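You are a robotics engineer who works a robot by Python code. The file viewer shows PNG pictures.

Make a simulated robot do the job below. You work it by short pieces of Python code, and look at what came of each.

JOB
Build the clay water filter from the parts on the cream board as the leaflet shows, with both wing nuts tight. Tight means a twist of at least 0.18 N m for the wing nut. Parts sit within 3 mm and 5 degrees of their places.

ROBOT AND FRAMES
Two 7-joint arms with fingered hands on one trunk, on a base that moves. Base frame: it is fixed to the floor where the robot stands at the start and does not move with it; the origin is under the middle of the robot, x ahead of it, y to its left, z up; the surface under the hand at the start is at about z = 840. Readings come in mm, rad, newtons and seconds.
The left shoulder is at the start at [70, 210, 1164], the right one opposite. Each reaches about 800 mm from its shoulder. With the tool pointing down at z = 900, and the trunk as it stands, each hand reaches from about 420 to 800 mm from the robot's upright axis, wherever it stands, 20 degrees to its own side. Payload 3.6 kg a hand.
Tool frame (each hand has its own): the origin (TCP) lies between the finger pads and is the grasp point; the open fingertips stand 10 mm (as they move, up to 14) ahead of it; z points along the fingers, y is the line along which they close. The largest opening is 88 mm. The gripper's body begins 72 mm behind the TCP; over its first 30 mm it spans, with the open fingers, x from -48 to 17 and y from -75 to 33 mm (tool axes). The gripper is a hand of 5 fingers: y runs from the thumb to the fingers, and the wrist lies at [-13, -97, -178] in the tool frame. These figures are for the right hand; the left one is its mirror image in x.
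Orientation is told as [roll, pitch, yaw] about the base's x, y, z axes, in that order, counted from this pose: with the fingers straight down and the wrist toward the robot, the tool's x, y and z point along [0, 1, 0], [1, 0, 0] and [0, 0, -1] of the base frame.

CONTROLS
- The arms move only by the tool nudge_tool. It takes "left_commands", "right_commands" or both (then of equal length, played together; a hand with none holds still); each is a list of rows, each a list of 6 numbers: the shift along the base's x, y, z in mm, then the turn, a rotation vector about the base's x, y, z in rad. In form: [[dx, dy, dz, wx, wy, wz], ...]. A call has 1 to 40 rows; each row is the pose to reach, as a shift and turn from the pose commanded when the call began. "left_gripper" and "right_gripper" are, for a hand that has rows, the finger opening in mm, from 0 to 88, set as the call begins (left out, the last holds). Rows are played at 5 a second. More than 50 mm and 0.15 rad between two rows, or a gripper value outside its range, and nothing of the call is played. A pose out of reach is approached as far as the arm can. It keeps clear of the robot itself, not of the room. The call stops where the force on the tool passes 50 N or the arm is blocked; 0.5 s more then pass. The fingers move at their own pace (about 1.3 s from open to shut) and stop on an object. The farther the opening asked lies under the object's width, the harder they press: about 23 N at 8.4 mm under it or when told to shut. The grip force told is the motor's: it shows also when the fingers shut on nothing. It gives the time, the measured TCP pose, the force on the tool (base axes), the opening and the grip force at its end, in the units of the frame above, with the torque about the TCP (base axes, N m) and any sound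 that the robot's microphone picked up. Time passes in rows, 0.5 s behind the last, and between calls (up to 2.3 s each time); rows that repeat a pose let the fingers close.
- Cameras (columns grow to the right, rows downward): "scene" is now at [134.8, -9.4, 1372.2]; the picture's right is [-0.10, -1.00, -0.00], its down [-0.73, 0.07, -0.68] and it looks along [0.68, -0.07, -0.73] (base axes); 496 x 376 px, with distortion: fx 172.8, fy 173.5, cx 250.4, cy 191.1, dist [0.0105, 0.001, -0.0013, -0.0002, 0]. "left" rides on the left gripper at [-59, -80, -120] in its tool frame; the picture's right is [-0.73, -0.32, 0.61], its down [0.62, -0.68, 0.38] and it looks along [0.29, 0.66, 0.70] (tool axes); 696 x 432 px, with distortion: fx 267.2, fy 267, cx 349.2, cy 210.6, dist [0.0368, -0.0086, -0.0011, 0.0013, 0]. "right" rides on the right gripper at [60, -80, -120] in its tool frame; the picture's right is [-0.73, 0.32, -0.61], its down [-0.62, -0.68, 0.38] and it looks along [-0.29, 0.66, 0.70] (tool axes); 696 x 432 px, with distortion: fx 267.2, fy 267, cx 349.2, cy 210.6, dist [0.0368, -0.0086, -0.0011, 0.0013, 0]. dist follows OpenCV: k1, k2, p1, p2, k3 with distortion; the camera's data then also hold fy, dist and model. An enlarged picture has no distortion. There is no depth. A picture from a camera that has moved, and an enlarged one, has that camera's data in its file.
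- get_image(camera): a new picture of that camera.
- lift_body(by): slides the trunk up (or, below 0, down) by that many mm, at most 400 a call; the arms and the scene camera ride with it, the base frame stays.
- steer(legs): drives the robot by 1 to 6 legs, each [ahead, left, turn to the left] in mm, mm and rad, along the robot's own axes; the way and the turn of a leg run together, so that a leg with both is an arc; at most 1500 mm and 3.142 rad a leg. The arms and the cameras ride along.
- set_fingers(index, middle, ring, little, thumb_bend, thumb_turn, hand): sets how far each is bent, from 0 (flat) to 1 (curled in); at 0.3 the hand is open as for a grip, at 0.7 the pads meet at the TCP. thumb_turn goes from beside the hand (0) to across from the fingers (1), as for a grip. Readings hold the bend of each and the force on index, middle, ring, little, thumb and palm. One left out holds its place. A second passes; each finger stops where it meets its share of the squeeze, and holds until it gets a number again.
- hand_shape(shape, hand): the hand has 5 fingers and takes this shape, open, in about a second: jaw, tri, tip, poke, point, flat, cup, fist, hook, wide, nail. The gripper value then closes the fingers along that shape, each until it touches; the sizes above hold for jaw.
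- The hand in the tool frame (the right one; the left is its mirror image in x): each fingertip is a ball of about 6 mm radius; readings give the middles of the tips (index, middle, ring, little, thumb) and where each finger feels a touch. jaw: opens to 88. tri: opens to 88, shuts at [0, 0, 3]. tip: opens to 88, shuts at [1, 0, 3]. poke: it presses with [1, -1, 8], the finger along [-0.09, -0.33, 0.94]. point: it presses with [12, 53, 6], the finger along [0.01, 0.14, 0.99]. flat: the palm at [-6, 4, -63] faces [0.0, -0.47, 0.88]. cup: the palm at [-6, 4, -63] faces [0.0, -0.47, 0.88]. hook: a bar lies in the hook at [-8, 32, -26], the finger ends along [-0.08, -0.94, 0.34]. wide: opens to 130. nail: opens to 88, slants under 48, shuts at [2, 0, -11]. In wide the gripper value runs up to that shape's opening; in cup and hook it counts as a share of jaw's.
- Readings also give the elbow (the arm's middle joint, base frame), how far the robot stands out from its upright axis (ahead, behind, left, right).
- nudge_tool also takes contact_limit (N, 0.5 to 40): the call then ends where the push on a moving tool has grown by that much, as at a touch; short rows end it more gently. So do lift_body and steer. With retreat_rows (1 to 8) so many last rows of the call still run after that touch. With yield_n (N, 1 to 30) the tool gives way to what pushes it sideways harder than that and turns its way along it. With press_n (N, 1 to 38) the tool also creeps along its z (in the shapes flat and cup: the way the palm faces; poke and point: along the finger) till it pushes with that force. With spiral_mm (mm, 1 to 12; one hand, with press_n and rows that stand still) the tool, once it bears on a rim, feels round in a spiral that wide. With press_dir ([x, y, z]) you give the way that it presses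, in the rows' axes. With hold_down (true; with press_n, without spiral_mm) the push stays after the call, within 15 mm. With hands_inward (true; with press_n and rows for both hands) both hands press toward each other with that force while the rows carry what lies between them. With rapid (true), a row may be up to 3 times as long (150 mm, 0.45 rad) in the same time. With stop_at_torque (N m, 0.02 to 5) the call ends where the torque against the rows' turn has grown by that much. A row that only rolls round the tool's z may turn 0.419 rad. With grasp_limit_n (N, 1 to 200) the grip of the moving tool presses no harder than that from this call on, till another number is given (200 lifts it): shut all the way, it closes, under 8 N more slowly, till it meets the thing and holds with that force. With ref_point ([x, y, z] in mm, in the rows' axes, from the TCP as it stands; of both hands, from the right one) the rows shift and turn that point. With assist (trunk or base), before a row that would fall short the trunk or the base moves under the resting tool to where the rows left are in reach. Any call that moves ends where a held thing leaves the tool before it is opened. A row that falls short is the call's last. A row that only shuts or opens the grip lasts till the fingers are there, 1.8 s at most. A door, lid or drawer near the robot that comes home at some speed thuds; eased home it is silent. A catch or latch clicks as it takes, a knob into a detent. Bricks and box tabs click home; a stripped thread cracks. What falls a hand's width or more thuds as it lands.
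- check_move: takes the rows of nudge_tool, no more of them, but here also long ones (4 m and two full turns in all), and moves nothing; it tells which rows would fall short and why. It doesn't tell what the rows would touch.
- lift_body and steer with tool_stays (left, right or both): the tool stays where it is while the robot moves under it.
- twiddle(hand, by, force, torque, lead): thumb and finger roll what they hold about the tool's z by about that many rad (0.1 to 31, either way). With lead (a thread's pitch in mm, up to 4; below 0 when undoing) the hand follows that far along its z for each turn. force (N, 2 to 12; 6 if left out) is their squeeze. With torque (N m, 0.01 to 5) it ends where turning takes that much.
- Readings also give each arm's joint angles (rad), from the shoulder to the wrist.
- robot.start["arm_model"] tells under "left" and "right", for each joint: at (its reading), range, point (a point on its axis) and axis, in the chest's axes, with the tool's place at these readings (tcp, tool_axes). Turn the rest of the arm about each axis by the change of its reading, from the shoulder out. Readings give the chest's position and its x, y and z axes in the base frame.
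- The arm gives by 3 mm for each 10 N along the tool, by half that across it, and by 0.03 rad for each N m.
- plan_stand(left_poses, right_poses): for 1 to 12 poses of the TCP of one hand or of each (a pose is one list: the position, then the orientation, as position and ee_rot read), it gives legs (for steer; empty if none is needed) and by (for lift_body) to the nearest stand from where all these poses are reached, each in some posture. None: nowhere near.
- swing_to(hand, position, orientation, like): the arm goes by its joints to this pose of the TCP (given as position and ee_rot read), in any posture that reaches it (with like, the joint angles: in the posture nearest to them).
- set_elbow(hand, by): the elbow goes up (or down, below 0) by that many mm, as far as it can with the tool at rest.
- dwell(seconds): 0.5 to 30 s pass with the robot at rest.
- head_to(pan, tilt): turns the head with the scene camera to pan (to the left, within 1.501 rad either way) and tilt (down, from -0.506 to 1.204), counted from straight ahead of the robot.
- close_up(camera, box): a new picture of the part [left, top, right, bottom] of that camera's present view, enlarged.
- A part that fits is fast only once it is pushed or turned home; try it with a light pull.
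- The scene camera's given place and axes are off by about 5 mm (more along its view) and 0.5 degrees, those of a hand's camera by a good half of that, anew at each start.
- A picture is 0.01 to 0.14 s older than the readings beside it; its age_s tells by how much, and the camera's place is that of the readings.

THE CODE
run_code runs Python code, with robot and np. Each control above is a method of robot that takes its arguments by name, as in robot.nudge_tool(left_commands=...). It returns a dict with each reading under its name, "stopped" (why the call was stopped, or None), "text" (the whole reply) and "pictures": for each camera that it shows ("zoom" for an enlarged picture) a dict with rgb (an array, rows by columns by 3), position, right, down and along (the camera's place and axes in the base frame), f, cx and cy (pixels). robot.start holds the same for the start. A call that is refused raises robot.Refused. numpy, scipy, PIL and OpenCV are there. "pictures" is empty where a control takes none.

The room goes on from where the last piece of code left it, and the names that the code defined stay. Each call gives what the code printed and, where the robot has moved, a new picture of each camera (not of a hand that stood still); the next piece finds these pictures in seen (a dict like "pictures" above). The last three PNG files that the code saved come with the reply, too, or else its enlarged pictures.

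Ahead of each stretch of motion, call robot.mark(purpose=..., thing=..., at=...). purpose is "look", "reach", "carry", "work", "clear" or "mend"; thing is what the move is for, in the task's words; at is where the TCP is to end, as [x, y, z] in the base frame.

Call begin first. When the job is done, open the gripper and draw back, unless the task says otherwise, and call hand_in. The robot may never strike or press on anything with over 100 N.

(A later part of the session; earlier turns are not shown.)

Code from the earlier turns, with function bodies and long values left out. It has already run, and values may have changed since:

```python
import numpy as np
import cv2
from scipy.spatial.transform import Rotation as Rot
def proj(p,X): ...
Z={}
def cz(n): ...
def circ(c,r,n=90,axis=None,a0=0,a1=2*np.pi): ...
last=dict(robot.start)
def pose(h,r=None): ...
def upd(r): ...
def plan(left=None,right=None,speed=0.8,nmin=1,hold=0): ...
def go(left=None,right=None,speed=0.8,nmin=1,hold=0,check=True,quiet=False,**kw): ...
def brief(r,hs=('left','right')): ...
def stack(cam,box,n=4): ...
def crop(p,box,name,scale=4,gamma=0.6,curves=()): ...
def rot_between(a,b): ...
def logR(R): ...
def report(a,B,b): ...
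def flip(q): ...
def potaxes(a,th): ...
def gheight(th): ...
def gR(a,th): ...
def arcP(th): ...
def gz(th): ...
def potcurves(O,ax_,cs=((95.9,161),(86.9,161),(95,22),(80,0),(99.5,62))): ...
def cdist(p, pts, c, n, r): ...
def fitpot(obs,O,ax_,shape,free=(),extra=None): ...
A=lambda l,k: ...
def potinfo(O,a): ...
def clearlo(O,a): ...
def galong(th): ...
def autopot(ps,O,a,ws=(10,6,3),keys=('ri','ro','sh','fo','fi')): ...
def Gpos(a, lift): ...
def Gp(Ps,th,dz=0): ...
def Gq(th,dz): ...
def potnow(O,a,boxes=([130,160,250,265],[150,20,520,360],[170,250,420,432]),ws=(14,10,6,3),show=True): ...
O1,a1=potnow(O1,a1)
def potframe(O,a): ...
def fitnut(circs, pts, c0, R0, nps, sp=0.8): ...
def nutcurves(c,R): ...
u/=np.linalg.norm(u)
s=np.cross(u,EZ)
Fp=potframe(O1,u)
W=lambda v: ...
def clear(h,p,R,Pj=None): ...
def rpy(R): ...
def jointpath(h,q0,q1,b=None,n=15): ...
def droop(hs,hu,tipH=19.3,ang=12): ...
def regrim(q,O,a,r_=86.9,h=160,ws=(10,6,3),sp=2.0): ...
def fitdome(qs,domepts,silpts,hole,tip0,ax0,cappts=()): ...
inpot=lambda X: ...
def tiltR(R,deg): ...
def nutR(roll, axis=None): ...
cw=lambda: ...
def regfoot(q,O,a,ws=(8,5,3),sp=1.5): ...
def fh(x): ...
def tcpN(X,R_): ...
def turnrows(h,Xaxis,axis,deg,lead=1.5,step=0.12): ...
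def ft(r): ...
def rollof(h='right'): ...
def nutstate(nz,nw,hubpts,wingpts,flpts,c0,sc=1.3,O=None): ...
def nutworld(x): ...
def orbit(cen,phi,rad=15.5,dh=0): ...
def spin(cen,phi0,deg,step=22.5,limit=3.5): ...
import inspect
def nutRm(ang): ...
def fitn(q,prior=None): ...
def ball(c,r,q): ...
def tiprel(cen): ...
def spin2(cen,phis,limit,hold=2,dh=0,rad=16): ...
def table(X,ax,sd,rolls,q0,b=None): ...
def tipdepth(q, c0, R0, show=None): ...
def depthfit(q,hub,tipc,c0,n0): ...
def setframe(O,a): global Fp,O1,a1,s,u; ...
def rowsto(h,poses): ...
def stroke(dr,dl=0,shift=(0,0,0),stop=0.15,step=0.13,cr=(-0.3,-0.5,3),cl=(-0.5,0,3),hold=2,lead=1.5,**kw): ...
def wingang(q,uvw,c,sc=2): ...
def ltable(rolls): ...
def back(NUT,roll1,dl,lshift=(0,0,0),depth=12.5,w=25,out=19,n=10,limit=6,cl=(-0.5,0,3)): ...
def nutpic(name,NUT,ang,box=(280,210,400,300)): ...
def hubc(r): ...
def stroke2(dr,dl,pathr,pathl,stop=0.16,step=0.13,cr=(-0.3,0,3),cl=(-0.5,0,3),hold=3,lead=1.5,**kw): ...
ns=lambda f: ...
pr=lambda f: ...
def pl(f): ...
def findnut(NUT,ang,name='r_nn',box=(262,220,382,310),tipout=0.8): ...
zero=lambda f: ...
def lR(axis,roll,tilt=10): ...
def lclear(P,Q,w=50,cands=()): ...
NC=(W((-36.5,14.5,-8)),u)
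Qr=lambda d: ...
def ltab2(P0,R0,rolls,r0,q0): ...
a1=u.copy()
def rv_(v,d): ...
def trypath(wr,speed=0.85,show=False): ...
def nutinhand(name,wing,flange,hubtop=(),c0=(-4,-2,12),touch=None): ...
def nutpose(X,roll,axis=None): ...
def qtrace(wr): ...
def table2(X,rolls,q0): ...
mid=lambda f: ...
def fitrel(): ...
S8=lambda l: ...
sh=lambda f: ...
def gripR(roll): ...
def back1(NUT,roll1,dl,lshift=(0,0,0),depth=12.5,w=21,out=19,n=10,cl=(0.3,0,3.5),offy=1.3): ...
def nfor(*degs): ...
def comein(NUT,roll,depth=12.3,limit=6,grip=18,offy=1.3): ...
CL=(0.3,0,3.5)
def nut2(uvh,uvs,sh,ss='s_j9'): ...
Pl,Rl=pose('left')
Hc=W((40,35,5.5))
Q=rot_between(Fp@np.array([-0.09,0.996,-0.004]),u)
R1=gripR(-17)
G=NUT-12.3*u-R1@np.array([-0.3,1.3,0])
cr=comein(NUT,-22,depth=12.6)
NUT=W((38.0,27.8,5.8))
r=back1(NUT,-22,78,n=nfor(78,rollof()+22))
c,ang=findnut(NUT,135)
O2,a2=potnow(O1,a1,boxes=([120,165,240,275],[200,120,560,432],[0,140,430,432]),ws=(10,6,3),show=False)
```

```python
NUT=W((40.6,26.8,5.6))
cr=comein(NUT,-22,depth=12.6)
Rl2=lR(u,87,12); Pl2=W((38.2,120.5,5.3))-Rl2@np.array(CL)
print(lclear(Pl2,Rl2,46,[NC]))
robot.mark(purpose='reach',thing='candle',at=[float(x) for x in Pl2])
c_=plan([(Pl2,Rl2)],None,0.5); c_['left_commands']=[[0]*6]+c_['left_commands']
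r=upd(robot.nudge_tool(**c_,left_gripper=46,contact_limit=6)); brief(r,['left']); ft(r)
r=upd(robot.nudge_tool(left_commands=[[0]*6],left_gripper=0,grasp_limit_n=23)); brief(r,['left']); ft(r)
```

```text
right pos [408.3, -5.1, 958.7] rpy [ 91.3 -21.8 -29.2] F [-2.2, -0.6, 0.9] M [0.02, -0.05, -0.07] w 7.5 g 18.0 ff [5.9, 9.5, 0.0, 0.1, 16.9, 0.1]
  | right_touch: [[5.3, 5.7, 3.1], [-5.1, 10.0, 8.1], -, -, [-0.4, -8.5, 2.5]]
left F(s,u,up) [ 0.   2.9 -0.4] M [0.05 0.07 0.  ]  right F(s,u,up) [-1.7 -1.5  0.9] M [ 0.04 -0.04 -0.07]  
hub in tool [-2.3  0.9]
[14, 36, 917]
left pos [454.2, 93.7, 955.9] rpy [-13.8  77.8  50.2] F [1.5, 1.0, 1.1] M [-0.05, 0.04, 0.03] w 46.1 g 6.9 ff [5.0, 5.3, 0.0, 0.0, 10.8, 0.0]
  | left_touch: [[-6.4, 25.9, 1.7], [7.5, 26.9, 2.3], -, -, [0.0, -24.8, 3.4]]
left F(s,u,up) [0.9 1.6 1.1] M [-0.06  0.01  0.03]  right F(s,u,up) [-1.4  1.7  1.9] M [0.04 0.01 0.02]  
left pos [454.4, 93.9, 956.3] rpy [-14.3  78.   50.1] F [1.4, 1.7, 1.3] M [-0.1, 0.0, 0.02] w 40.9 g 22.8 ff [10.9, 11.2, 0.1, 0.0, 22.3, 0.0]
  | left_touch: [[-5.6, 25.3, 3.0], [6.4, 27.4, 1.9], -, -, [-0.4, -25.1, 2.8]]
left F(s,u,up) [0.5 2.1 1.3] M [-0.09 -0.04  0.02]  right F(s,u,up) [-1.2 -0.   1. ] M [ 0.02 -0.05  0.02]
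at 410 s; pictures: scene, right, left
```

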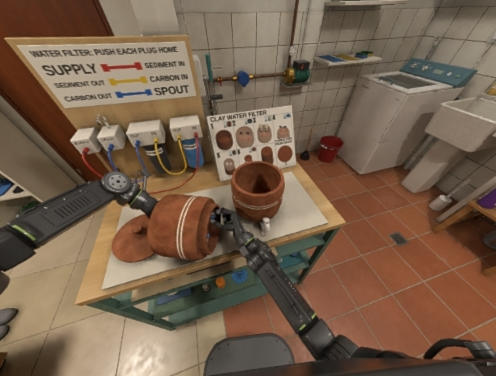

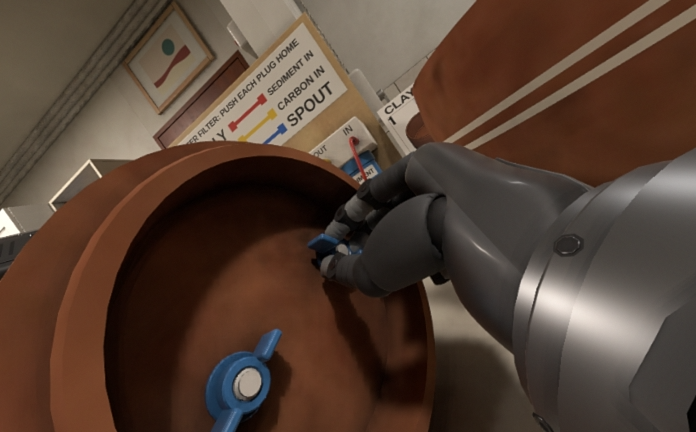

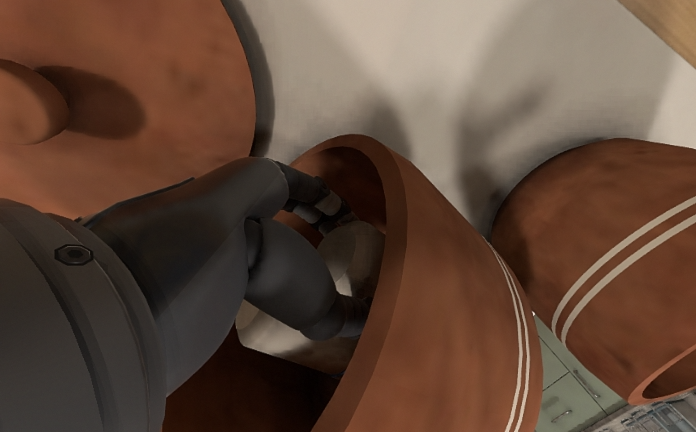

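```python
O2,a2=potnow(O1,a1,boxes=([120,165,240,275],[200,120,560,432],[0,130,440,432]),ws=(16,12,8,5,3),show=False); print(inpot(O2))
Z['s_j9']=stack('scene',(190,205,250,250),4); crop(cz('s_j9'),(0,0,496,376),'b.png',scale=2,gamma=0.7)
Z['r_j9']=stack('right',(280,210,400,300),3); crop(cz('r_j9'),(0,0,696,434),'a.png',scale=2,gamma=0.7)
Z['l_j9']=stack('left',(280,180,440,360),3); crop(cz('l_j9'),(0,0,696,434),'c.png',scale=2,gamma=0.5)
print(last['right_touch'],last['right_finger forces'],last['right_gripper_width'],inpot(pose('right')[0]))
```

```text
0.49 tilt 90.5 a 23.9 low 849.9 O [368.751  -2.446 950.671]
[ 3.622  0.031 -0.208]
[[4.4, 5.9, 2.6], [-7.6, 8.0, 3.7], None, None, [-0.6, -6.8, 3.4]] [10.1, 9.7, 0.0, 0.0, 17.1, 0.0] 7.6 [40.947 14.825  7.82 ]
at 410 s; pictures: b.png, a.png, c.png
```

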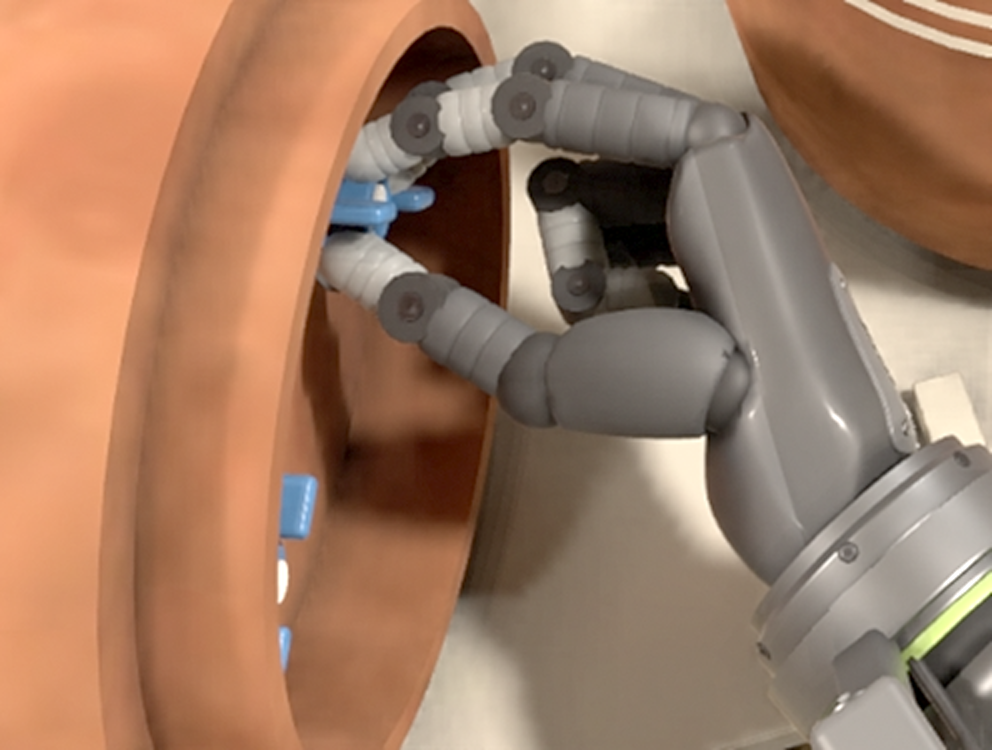

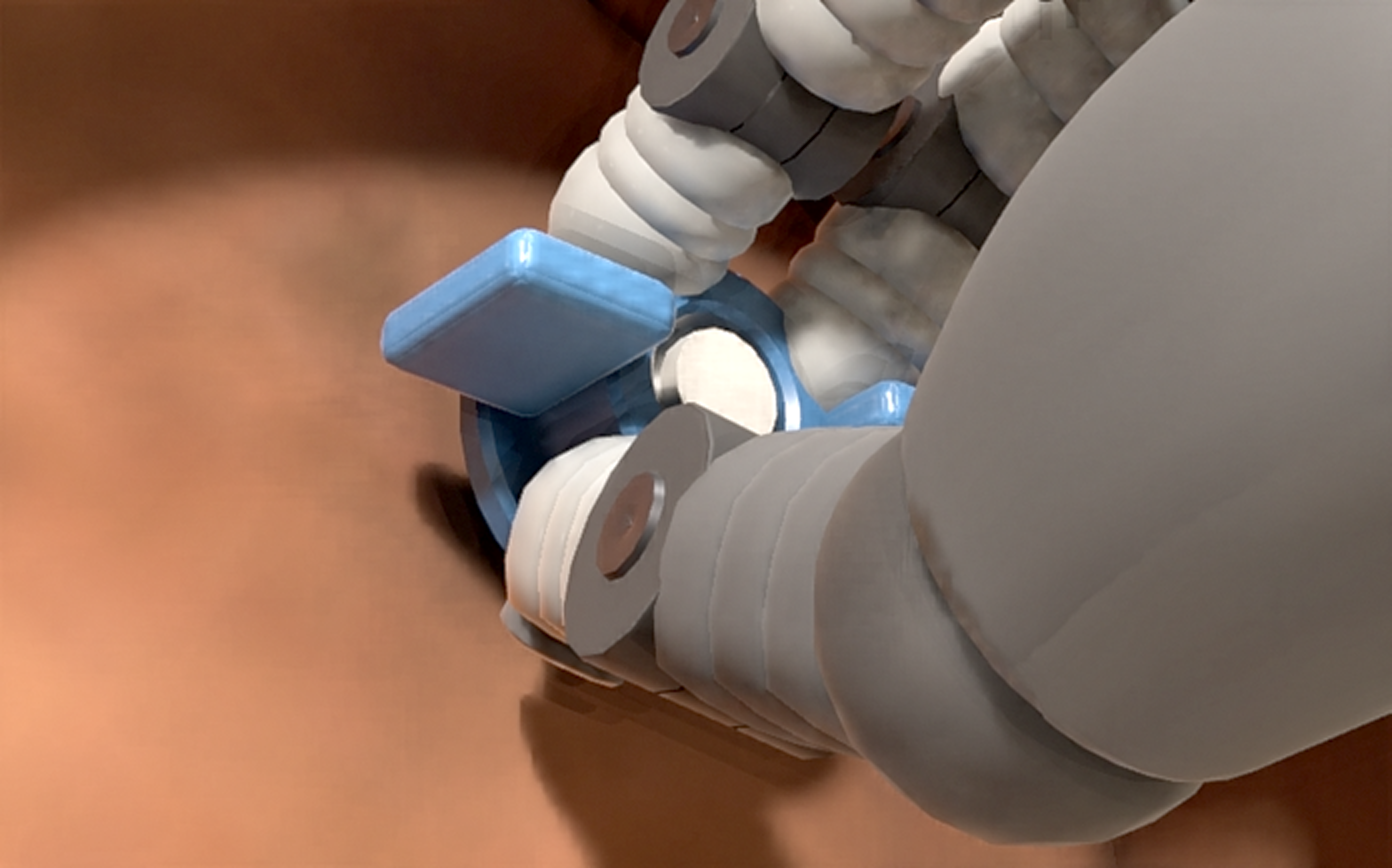

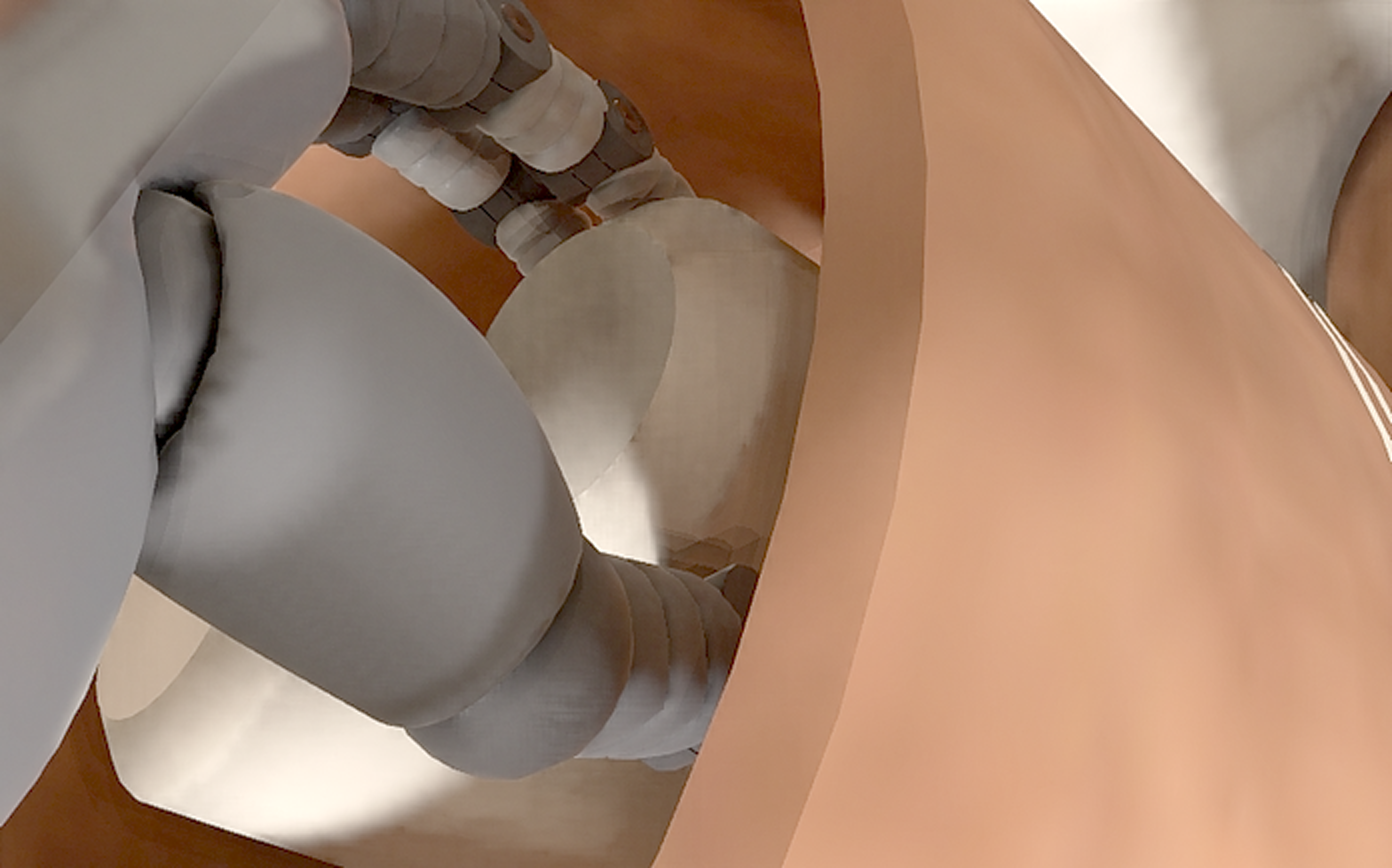

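```python
setframe(O2,a2); CL=(0.2,0.3,3)
print(inpot(pose('right')[0]),inpot(pose('left')[0]),rollof(),rollof('left'))
robot.mark(purpose='work',thing='wing nut',at=[float(x) for x in pose('right')[0]])
r=stroke2(100,79,lambda f:(-0.3*f,0,0.3*f),lambda f:(0,0.2*f,0.6*f),stop=0.17,cr=np.array([-1.2,0.8,3]),cl=CL,step=0.14,hold=2,lead=1.0)
```

```text
[37.767 13.629  8.029] [ 39.228 122.798   5.629] -21.964838985918004 86.64040667076213
left pos [452.0, 94.0, 956.0] rpy [-86.2   7.9 -12.1] F [-1.9, 0.7, 0.9] M [-0.03, 0.06, -0.18] w 39.9 g 23.2 ff [11.1, 11.1, 0.0, 0.0, 23.9, 0.1]
right pos [411.1, -6.1, 958.6] rpy [ 67.6  77.1 -46.5] F [1.8, -1.1, -1.1] M [-0.01, -0.06, -0.02] w 8.0 g 18.3 ff [15.9, 12.9, 0.1, 0.0, 16.5, 0.1]
  | left_touch: [[-6.3, 24.4, 3.3], [7.8, 25.8, 2.2], -, -, [0.7, -25.9, 2.5]] / right_touch: [[4.6, 6.6, 2.8], [-7.0, 7.9, 3.6], -, -, [-2.2, -7.1, 1.6]]
left F(s,u,up) [-2.  -0.1  0.9] M [-0.05  0.04 -0.18]  right F(s,u,up) [ 2.1 -0.3 -1.1] M [ 0.02 -0.06 -0.02]  
rolls 78.1 8.1 [40.194 13.831  7.929] [ 36.994 121.917   5.329]
at 414 s; pictures: scene, right, left
```

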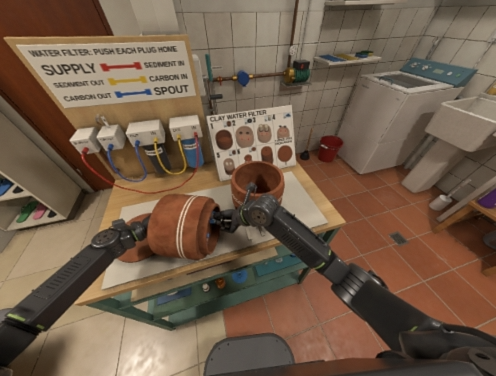

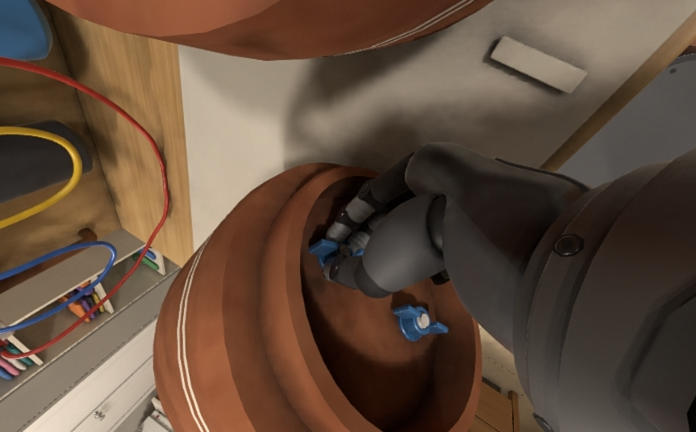

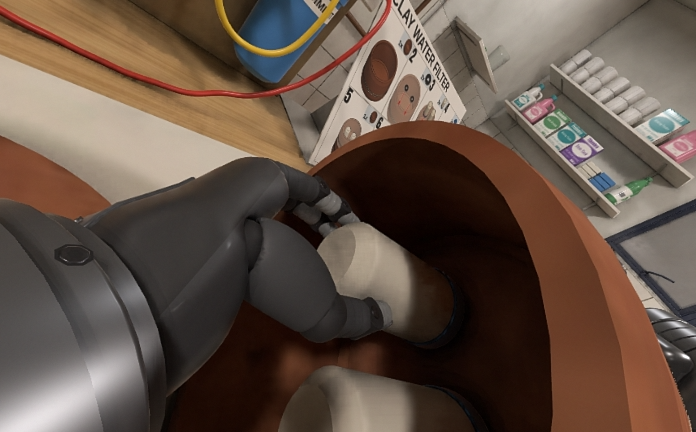

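```python
def nutscene(c,ang):
    # the stem's tip in the scene picture fixes the depth along the hand camera's ray
    Z['s_j9']=stack('scene',(190,205,250,250),4); q=cz('s_j9'); g=q['rgb'].astype(float)
    blue=cv2.GaussianBlur((((g[...,2]-g[...,0])>12)*1.0).astype(np.float32),(0,0),1)
    o=cz('r_nn')['position']; d=(c-o)/np.linalg.norm(c-o); best=[]
    for t_ in np.arange(-6,4.1,0.5):
        X=c+t_*d; R=nutRm(ang); im=np.zeros(blue.shape,np.uint8)
        parts=[np.vstack([circ(X-5*u,8.9,24,u),circ(X-11.8*u,8.8,24,u)])]
        for sg in (1,-1): parts.append(X+np.array([[sg*a_,b_,c_] for a_ in (8,19.5) for b_ in (-1.4,1.4) for c_ in (8,18.1)])@R.T)
        for pt in parts: cv2.fillConvexPoly(im,cv2.convexHull((proj(q,pt)*16).astype(np.int32)),1,shift=4)
        best.append(((im*blue).sum()/im.sum(),t_))
    sc,t_=max(best); X=c+t_*d; print('scene: along ray',t_,'score',round(float(sc),2),'->',inpot(X))
    crop(q,(0,0,496,376),'b.png',scale=2,gamma=0.7,curves=nutcurves(X,nutRm(ang))); return X
NUT=W((39,26.8,6.5))
r=back1(NUT,-23,79,n=nfor(79,rollof()+23),cl=CL); print(r['left_gripper_width'])
c,ang=findnut(NUT,135); X=nutscene(c,ang)
O2,a2=potnow(O1,a1,boxes=([120,165,240,275],[200,120,560,432],[0,140,430,432]),ws=(10,6,3),show=False); print(inpot(O2))
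```

```text
right pos [401.4, -20.5, 955.9] rpy [ 91.1 -23.  -27. ] F [0.2, 1.6, -0.3] M [0.03, 0.01, 0.0] w 23.8 g 0.1 ff [0.0, 0.0, 0.0, 0.0, 0.0, 0.0]
left F(s,u,up) [0.6 1.9 1. ] M [-0.17  0.    0.  ]  right F(s,u,up) [-0.5  1.5 -0.3] M [0.02 0.02 0.  ]  
rolls -23.0 86.6 418.3 left at [ 40.183 119.381   4.819]
39.6
nut [42.852 29.228  5.134] delta [ 3.9  2.4 -1.4] wings 136.6 score -11.4
scene: along ray -4.0 score 0.7 -> [40.451 26.05   5.502]
0.45 tilt 90.4 a 25.1 low 850.0 O [368.76   -2.826 950.572]
[ 0.163 -0.344 -0.099]
at 418 s; pictures: scene, right, left, a.png, b.png
```

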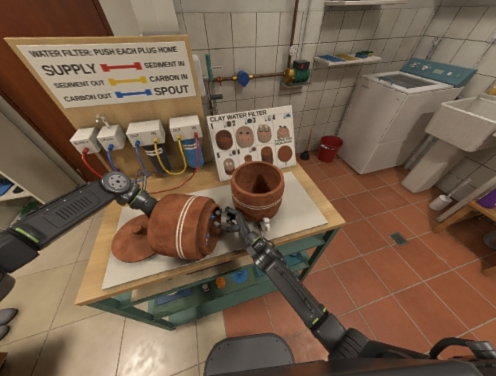

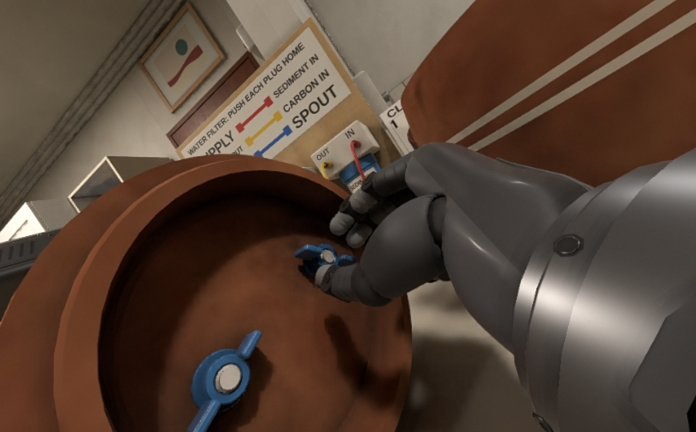

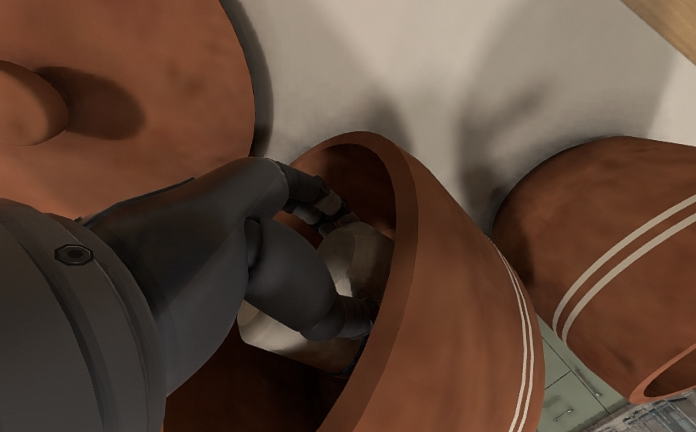

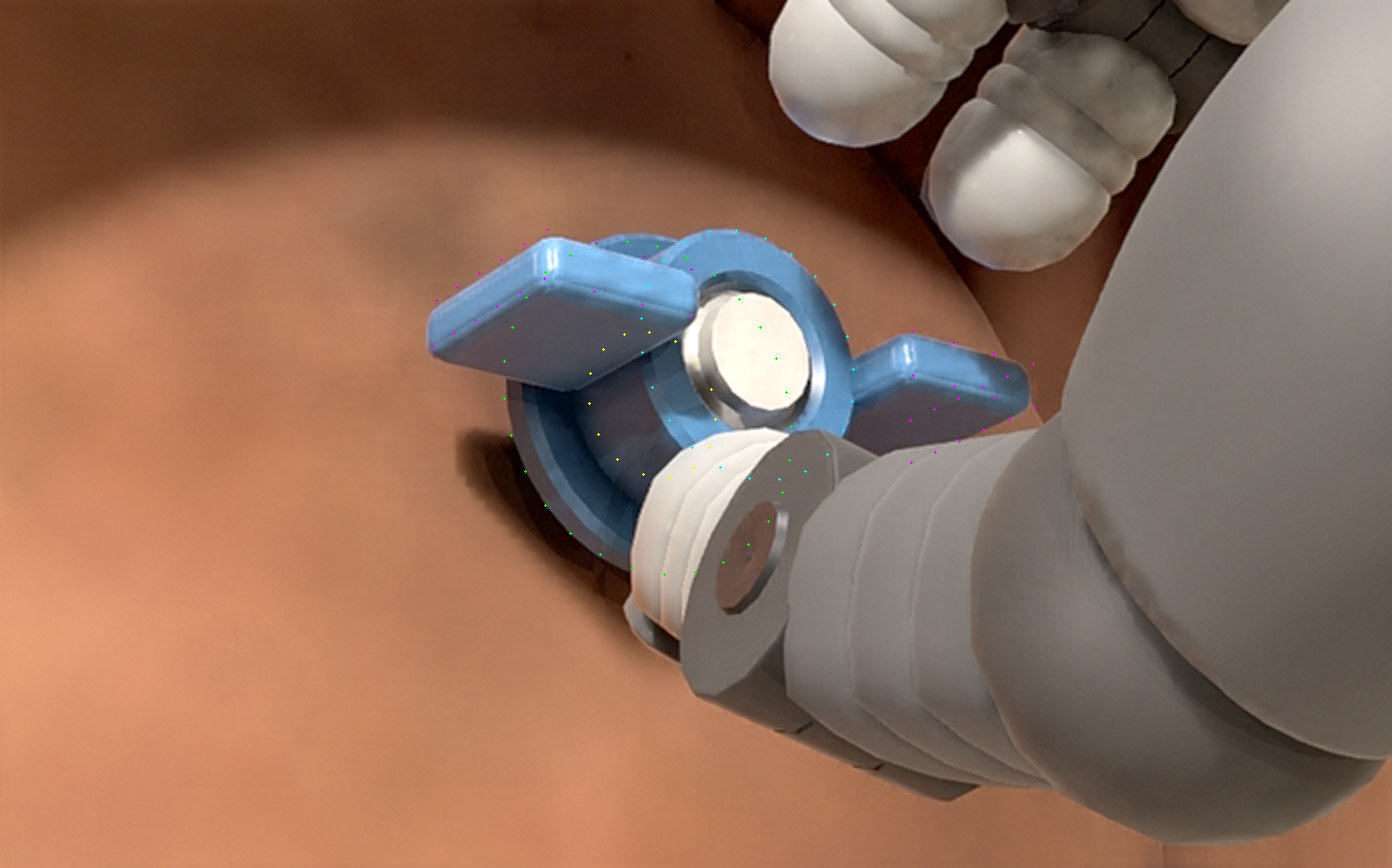

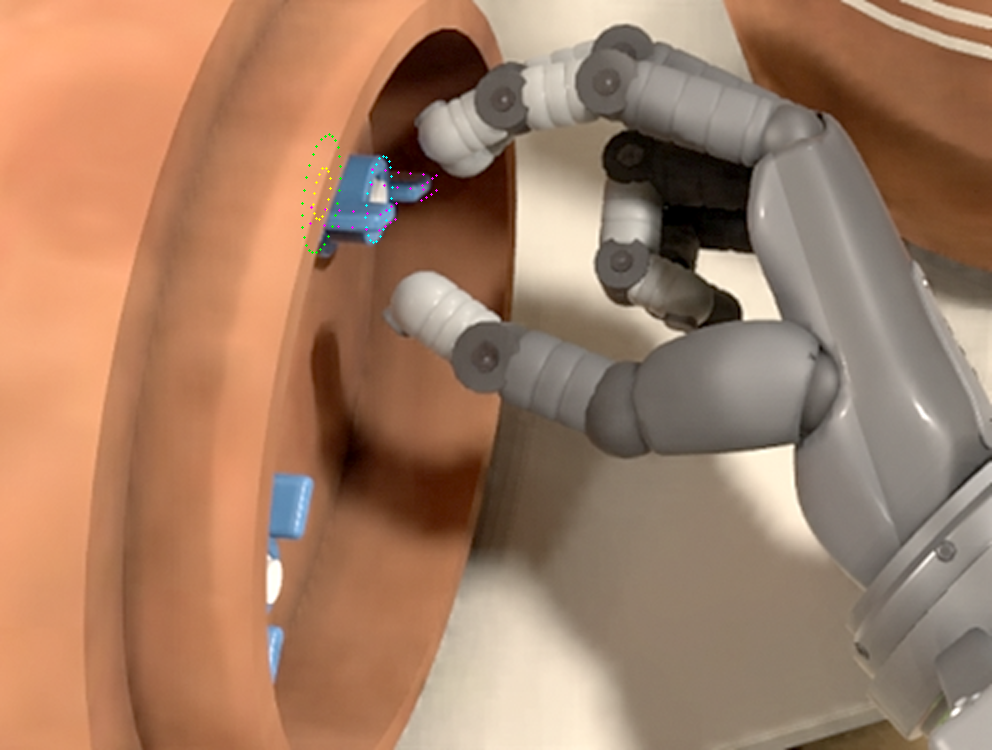

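```python
def stroke3(dr,dl,sr=(0,0,0),sl=(0,0,0),fixl=(0,0,0),stop=0.17,step=0.14,cr=(-0.3,0,3),hold=2,lead=1.0,**kw):
    n=int(np.ceil(np.radians(max(abs(dr),abs(dl)))/step)); cmd={}
    for h,d,cc,sh_,fx in (('right',dr,cr,sr,(0,0,0)),('left',-dl,CL,sl,fixl)):
        if h=='left' and dl==0 and not np.any(sl) and not np.any(fixl): continue
        P,R=pose(h); X=P+R@np.array(cc); rows=[]
        for k in range(1,n+1):
            f=k/n; g=min(1,3*f); Q=Rot.from_rotvec(u*np.radians(d)*f).as_matrix()@R@Rot.from_rotvec(np.radians(fx)*g).as_matrix()@R.T
            rows.append(list(X+Q@(P-X)-P+Fp@np.array(sh_,float)*g+(u*lead*(dr+dl)*f/360 if h=='right' else 0))+list(logR(Q)))
        cmd[h+'_commands']=rows+[rows[-1]]*hold
    t=robot.check_move(**cmd)['text']
    if 'every row is in reach' not in t or 'fall' in t: print('CHECK',t); raise RuntimeError
    r=upd(robot.nudge_tool(**cmd,stop_at_torque=stop,**kw)); brief(r); ft(r); print('rolls',rollof('right').round(1),rollof('left').round(1),inpot(pose('right')[0]),inpot(pose('left')[0])); return r
NUT=W((40.2,26.4,5.6))
cr=comein(NUT,-23,depth=12.6)
r=stroke3(101,79,fixl=(1.5,0,0),cr=cr)
```

```text
right pos [411.9, -5.5, 957.4] rpy [ 91.2 -23.  -27.1] F [-1.1, 0.8, 2.4] M [0.01, -0.03, -0.01] w 12.7 g 12.1 ff [4.4, 4.8, 0.1, 0.1, 9.2, 0.0]
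  | right_touch: [[4.7, 6.3, 2.1], [-4.6, 10.5, 8.6], -, -, [0.0, -7.6, 1.9]]
left F(s,u,up) [-0.6  1.5  1.2] M [-0.14 -0.01  0.01]  right F(s,u,up) [-1.3  0.3  2.4] M [ 0.02 -0.02 -0.01]  
hub in tool [-2.8  1.3]
left pos [452.3, 92.6, 956.0] rpy [-86.    7.7 -13.3] F [1.3, 1.8, 1.0] M [0.01, 0.03, 0.11] w 39.3 g 23.1 ff [10.3, 11.8, 0.1, 0.0, 22.3, 0.0]
right pos [414.1, -6.6, 957.7] rpy [ 76.1  77.7 -38.3] F [0.4, -2.1, 2.7] M [-0.04, 0.0, -0.07] w 11.2 g 18.3 ff [12.9, 9.1, 0.1, 0.0, 15.4, 0.0]
  | left_touch: [[-7.1, 24.9, 3.0], [7.5, 26.0, 2.2], -, -, [0.3, -25.9, 3.2]] / right_touch: [[3.9, 7.8, 6.8], [-5.8, 9.5, 2.8], -, -, [0.5, -8.2, 2.2]]
left F(s,u,up) [0.5 2.2 1. ] M [-0.    0.03  0.11]  right F(s,u,up) [ 1.2 -1.8  2.7] M [-0.04 -0.02 -0.07]  
rolls 78.1 7.8 [43.139 14.59   7.029] [ 37.836 120.759   5.329]
at 424 s; pictures: scene, right, left
```

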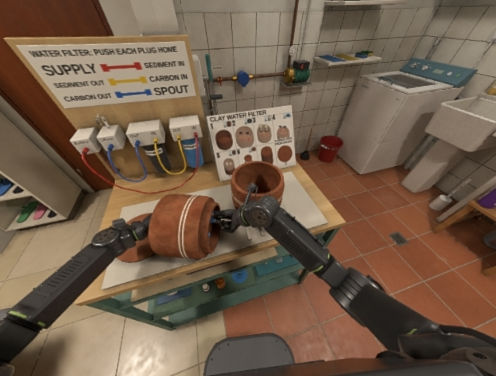

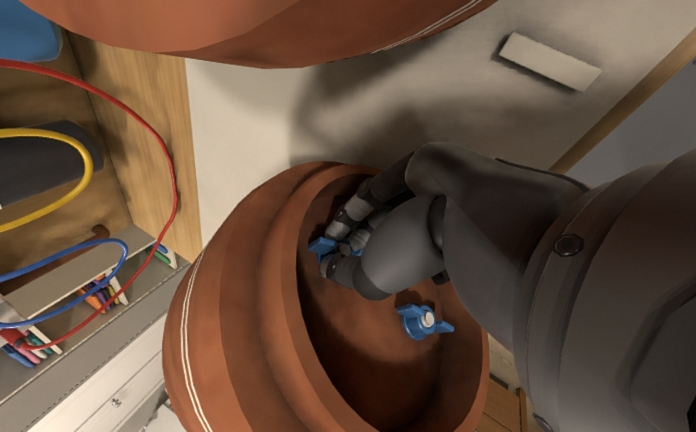

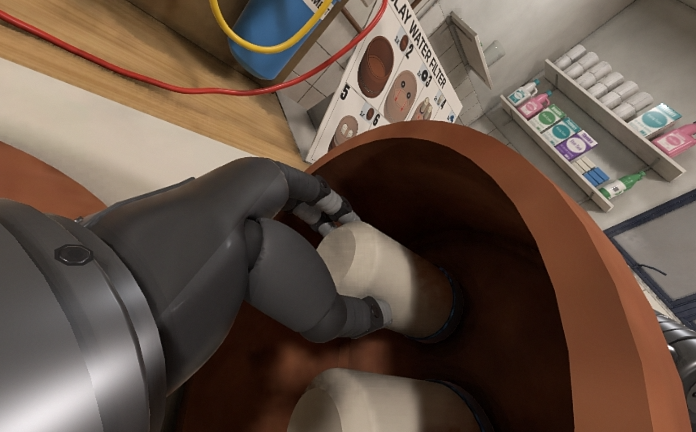

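```python
NUT=W((41.5,27,6))
r=back1(NUT,-23,79,n=nfor(79,rollof()+23),cl=CL); print(r['left_gripper_width'])
c,ang=findnut(NUT,135); X=nutscene(c,ang)
O2,a2=potnow(O1,a2,boxes=([120,165,240,275],[200,120,560,432],[0,140,430,432]),ws=(10,6,3),show=False); print(inpot(O2))
```

```text
right pos [404.6, -20.8, 954.8] rpy [ 90.9 -23.1 -27. ] F [-0.1, -0.3, 0.1] M [0.03, -0.02, 0.02] w 20.4 g 0.0 ff [0.1, 0.0, 0.1, 0.0, 0.1, 0.0]
left F(s,u,up) [-0.4  1.   0.5] M [-0.19  0.01  0.  ]  right F(s,u,up) [ 0.  -0.3  0.1] M [ 0.04 -0.01  0.02]  
rolls -23.2 86.7 428.4 left at [ 39.992 118.834   5.279]
39.0
nut [44.969 28.11   4.476] delta [ 3.5  1.1 -1.5] wings 133.0 score -12.3
scene: along ray -3.5 score 0.58 -> [42.855 25.336  4.777]
0.59 tilt 90.5 a 25.0 low 849.8 O [368.581  -3.258 950.399]
[ 0.174 -0.811 -0.272]
at 428 s; pictures: scene, right, left, a.png, b.png
```

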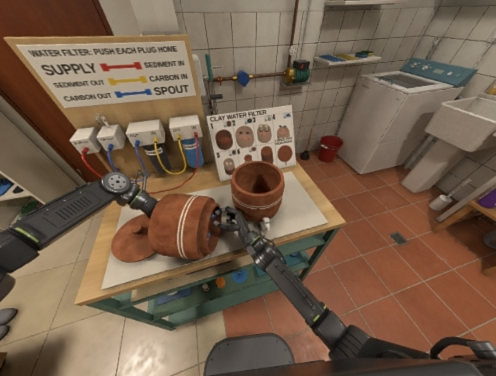

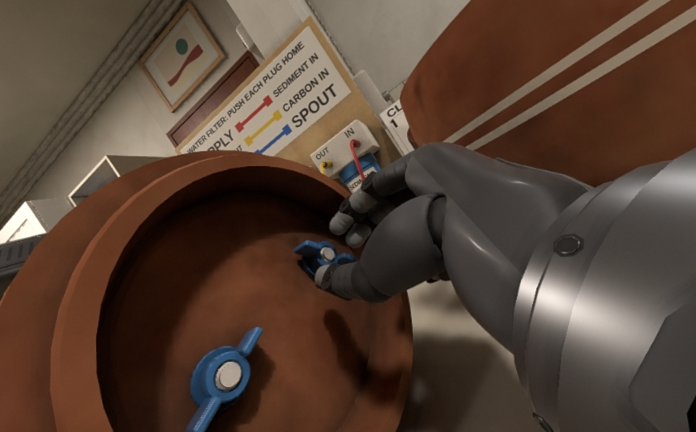

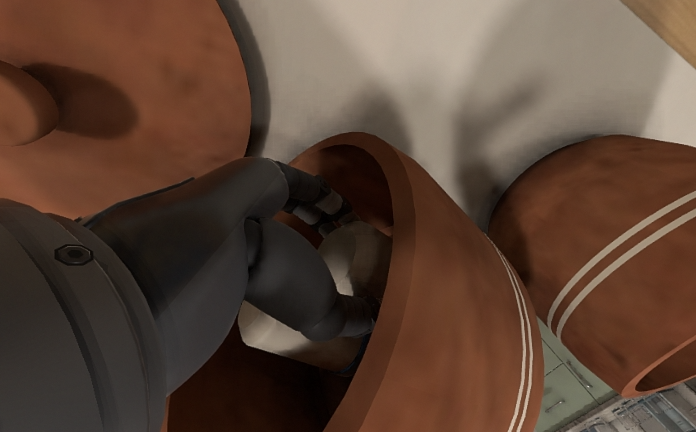

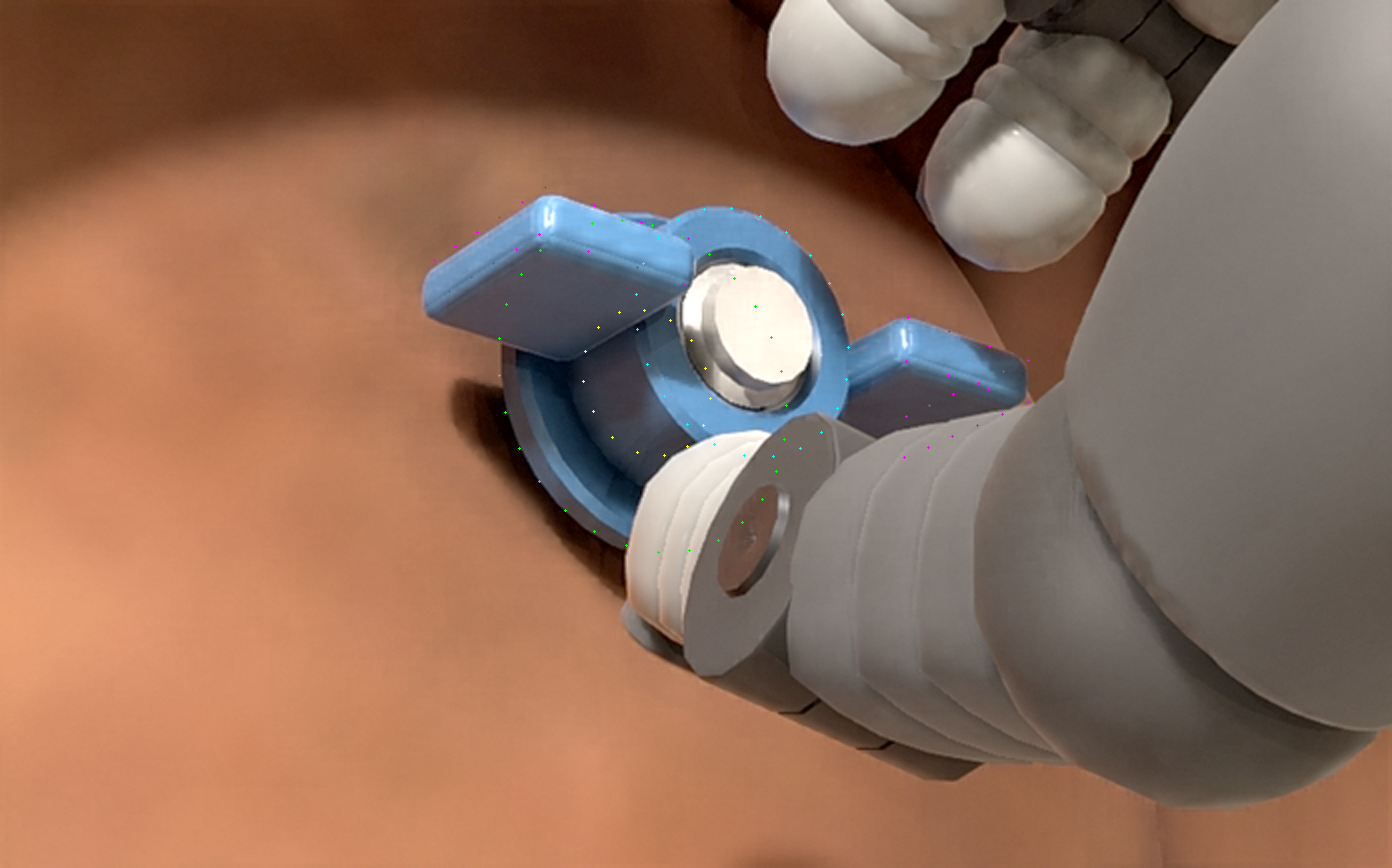

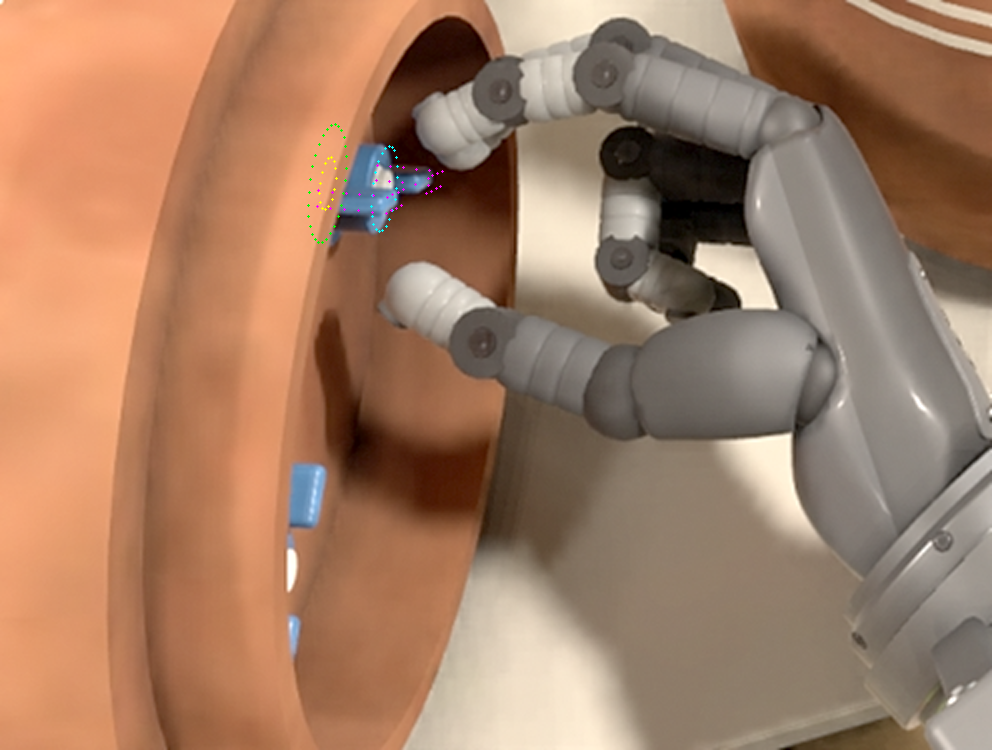

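```python
_src=inspect.getsource(comein).replace("if t is not None])","if t is not None and t[2]<6.2])")
exec(_src)
NUT=W((43.0,26.6,4.9))
cr=comein(NUT,-23,depth=12.8)
r=stroke3(101,79,sr=(-0.8,0,0.8),sl=(0.8,0.3,0.5),cr=cr,step=0.13)
```

```text
right pos [412.6, -6.2, 955.9] rpy [ 91.4 -22.9 -27.2] F [-0.3, 1.6, 0.6] M [-0.05, -0.02, 0.03] w 12.2 g 16.7 ff [4.2, 5.6, 0.0, 0.0, 11.7, 0.0]
  | right_touch: [[5.2, 7.3, 2.3], [-5.9, 9.4, 2.2], -, -, [-0.1, -7.9, 3.4]]
left F(s,u,up) [0.5 0.6 0.3] M [-0.14 -0.01  0.02]  right F(s,u,up) [-0.9  1.3  0.6] M [-0.04 -0.04  0.03]  
hub in tool [-1.6  1.2]
left pos [454.3, 93.5, 956.1] rpy [-86.3   7.5 -13.5] F [0.8, 0.7, 0.2] M [-0.01, 0.0, -0.06] w 39.0 g 23.2 ff [10.9, 12.2, 0.0, 0.1, 22.4, 0.1]
right pos [413.4, -6.3, 957.5] rpy [ 74.7  77.8 -39.8] F [-0.7, -0.1, -0.6] M [-0.09, 0.02, 0.01] w 10.3 g 13.0 ff [6.1, 13.2, 0.0, 0.0, 10.9, 0.0]
  | left_touch: [[-6.0, 24.0, 3.4], [6.9, 26.2, 2.1], -, -, [0.6, -26.0, 3.2]] / right_touch: [[4.8, 6.3, 2.3], [-6.2, 8.3, 7.8], -, -, [0.1, -7.1, 0.8]]
left F(s,u,up) [0.4 1.  0.2] M [-0.01 -0.   -0.06]  right F(s,u,up) [-0.6 -0.4 -0.6] M [-0.09 -0.02  0.01]  
rolls 78.3 7.6 [42.377 14.58   6.829] [ 39.299 122.392   5.429]
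at 435 s; pictures: scene, right, left
```

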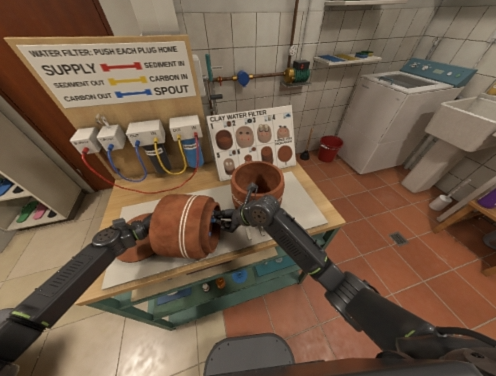

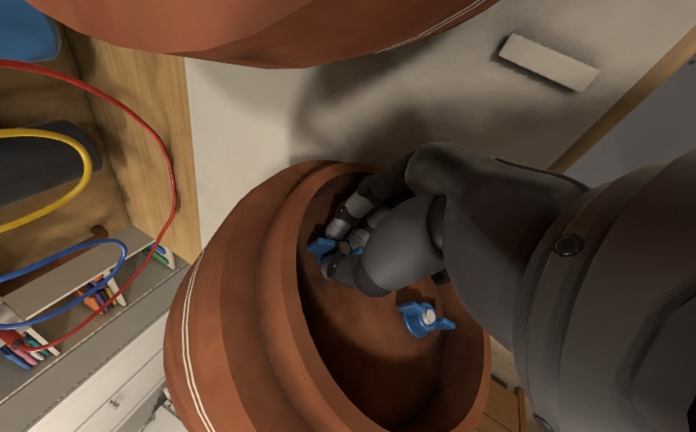

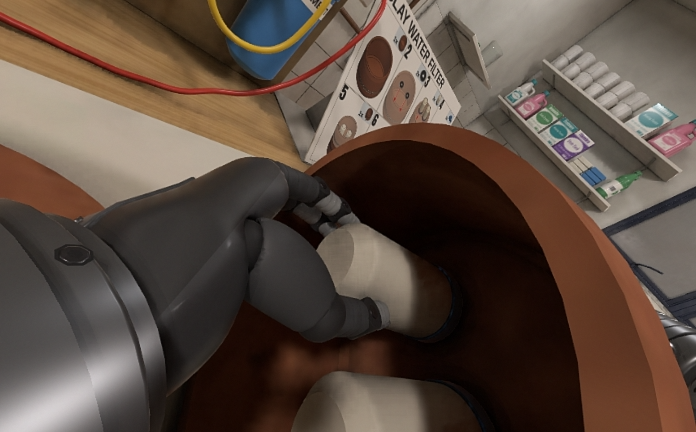

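```python
NUT=W((42,27,5.5))
r=back1(NUT,-23,79,n=nfor(79,rollof()+23),cl=CL); print(r['left_gripper_width'])
c,ang=findnut(NUT,135); X=nutscene(c,ang)
O2,a2=potnow(O1+3*s,a2,boxes=([120,165,240,275],[200,120,560,432],[0,140,430,432]),ws=(16,12,8,5,3),show=False); print(inpot(O2))
```

```text
right pos [404.6, -22.7, 956.2] rpy [ 91.2 -23.1 -26.8] F [0.3, -0.2, -0.2] M [-0.03, 0.02, -0.02] w 21.8 g 0.0 ff [0.0, 0.0, 0.0, 0.1, 0.0, 0.0]
left F(s,u,up) [0.7 0.5 1.6] M [-0.21 -0.02 -0.01]  right F(s,u,up) [ 0.4 -0.1 -0.2] M [-0.04  0.01 -0.02]  
rolls -23.2 86.8 439.1 left at [ 39.802 119.734   4.993]
38.8
nut [46.501 30.208  4.42 ] delta [ 4.5  3.2 -1.1] wings 137.5 score -11.0
scene: along ray -4.5 score 0.45 -> [43.837 26.603  4.811]
0.53 tilt 90.6 a 23.4 low 849.0 O [372.106  -6.595 949.986]
[ 4.75  -2.432 -0.686]
at 439 s; pictures: scene, right, left, a.png, b.png
```

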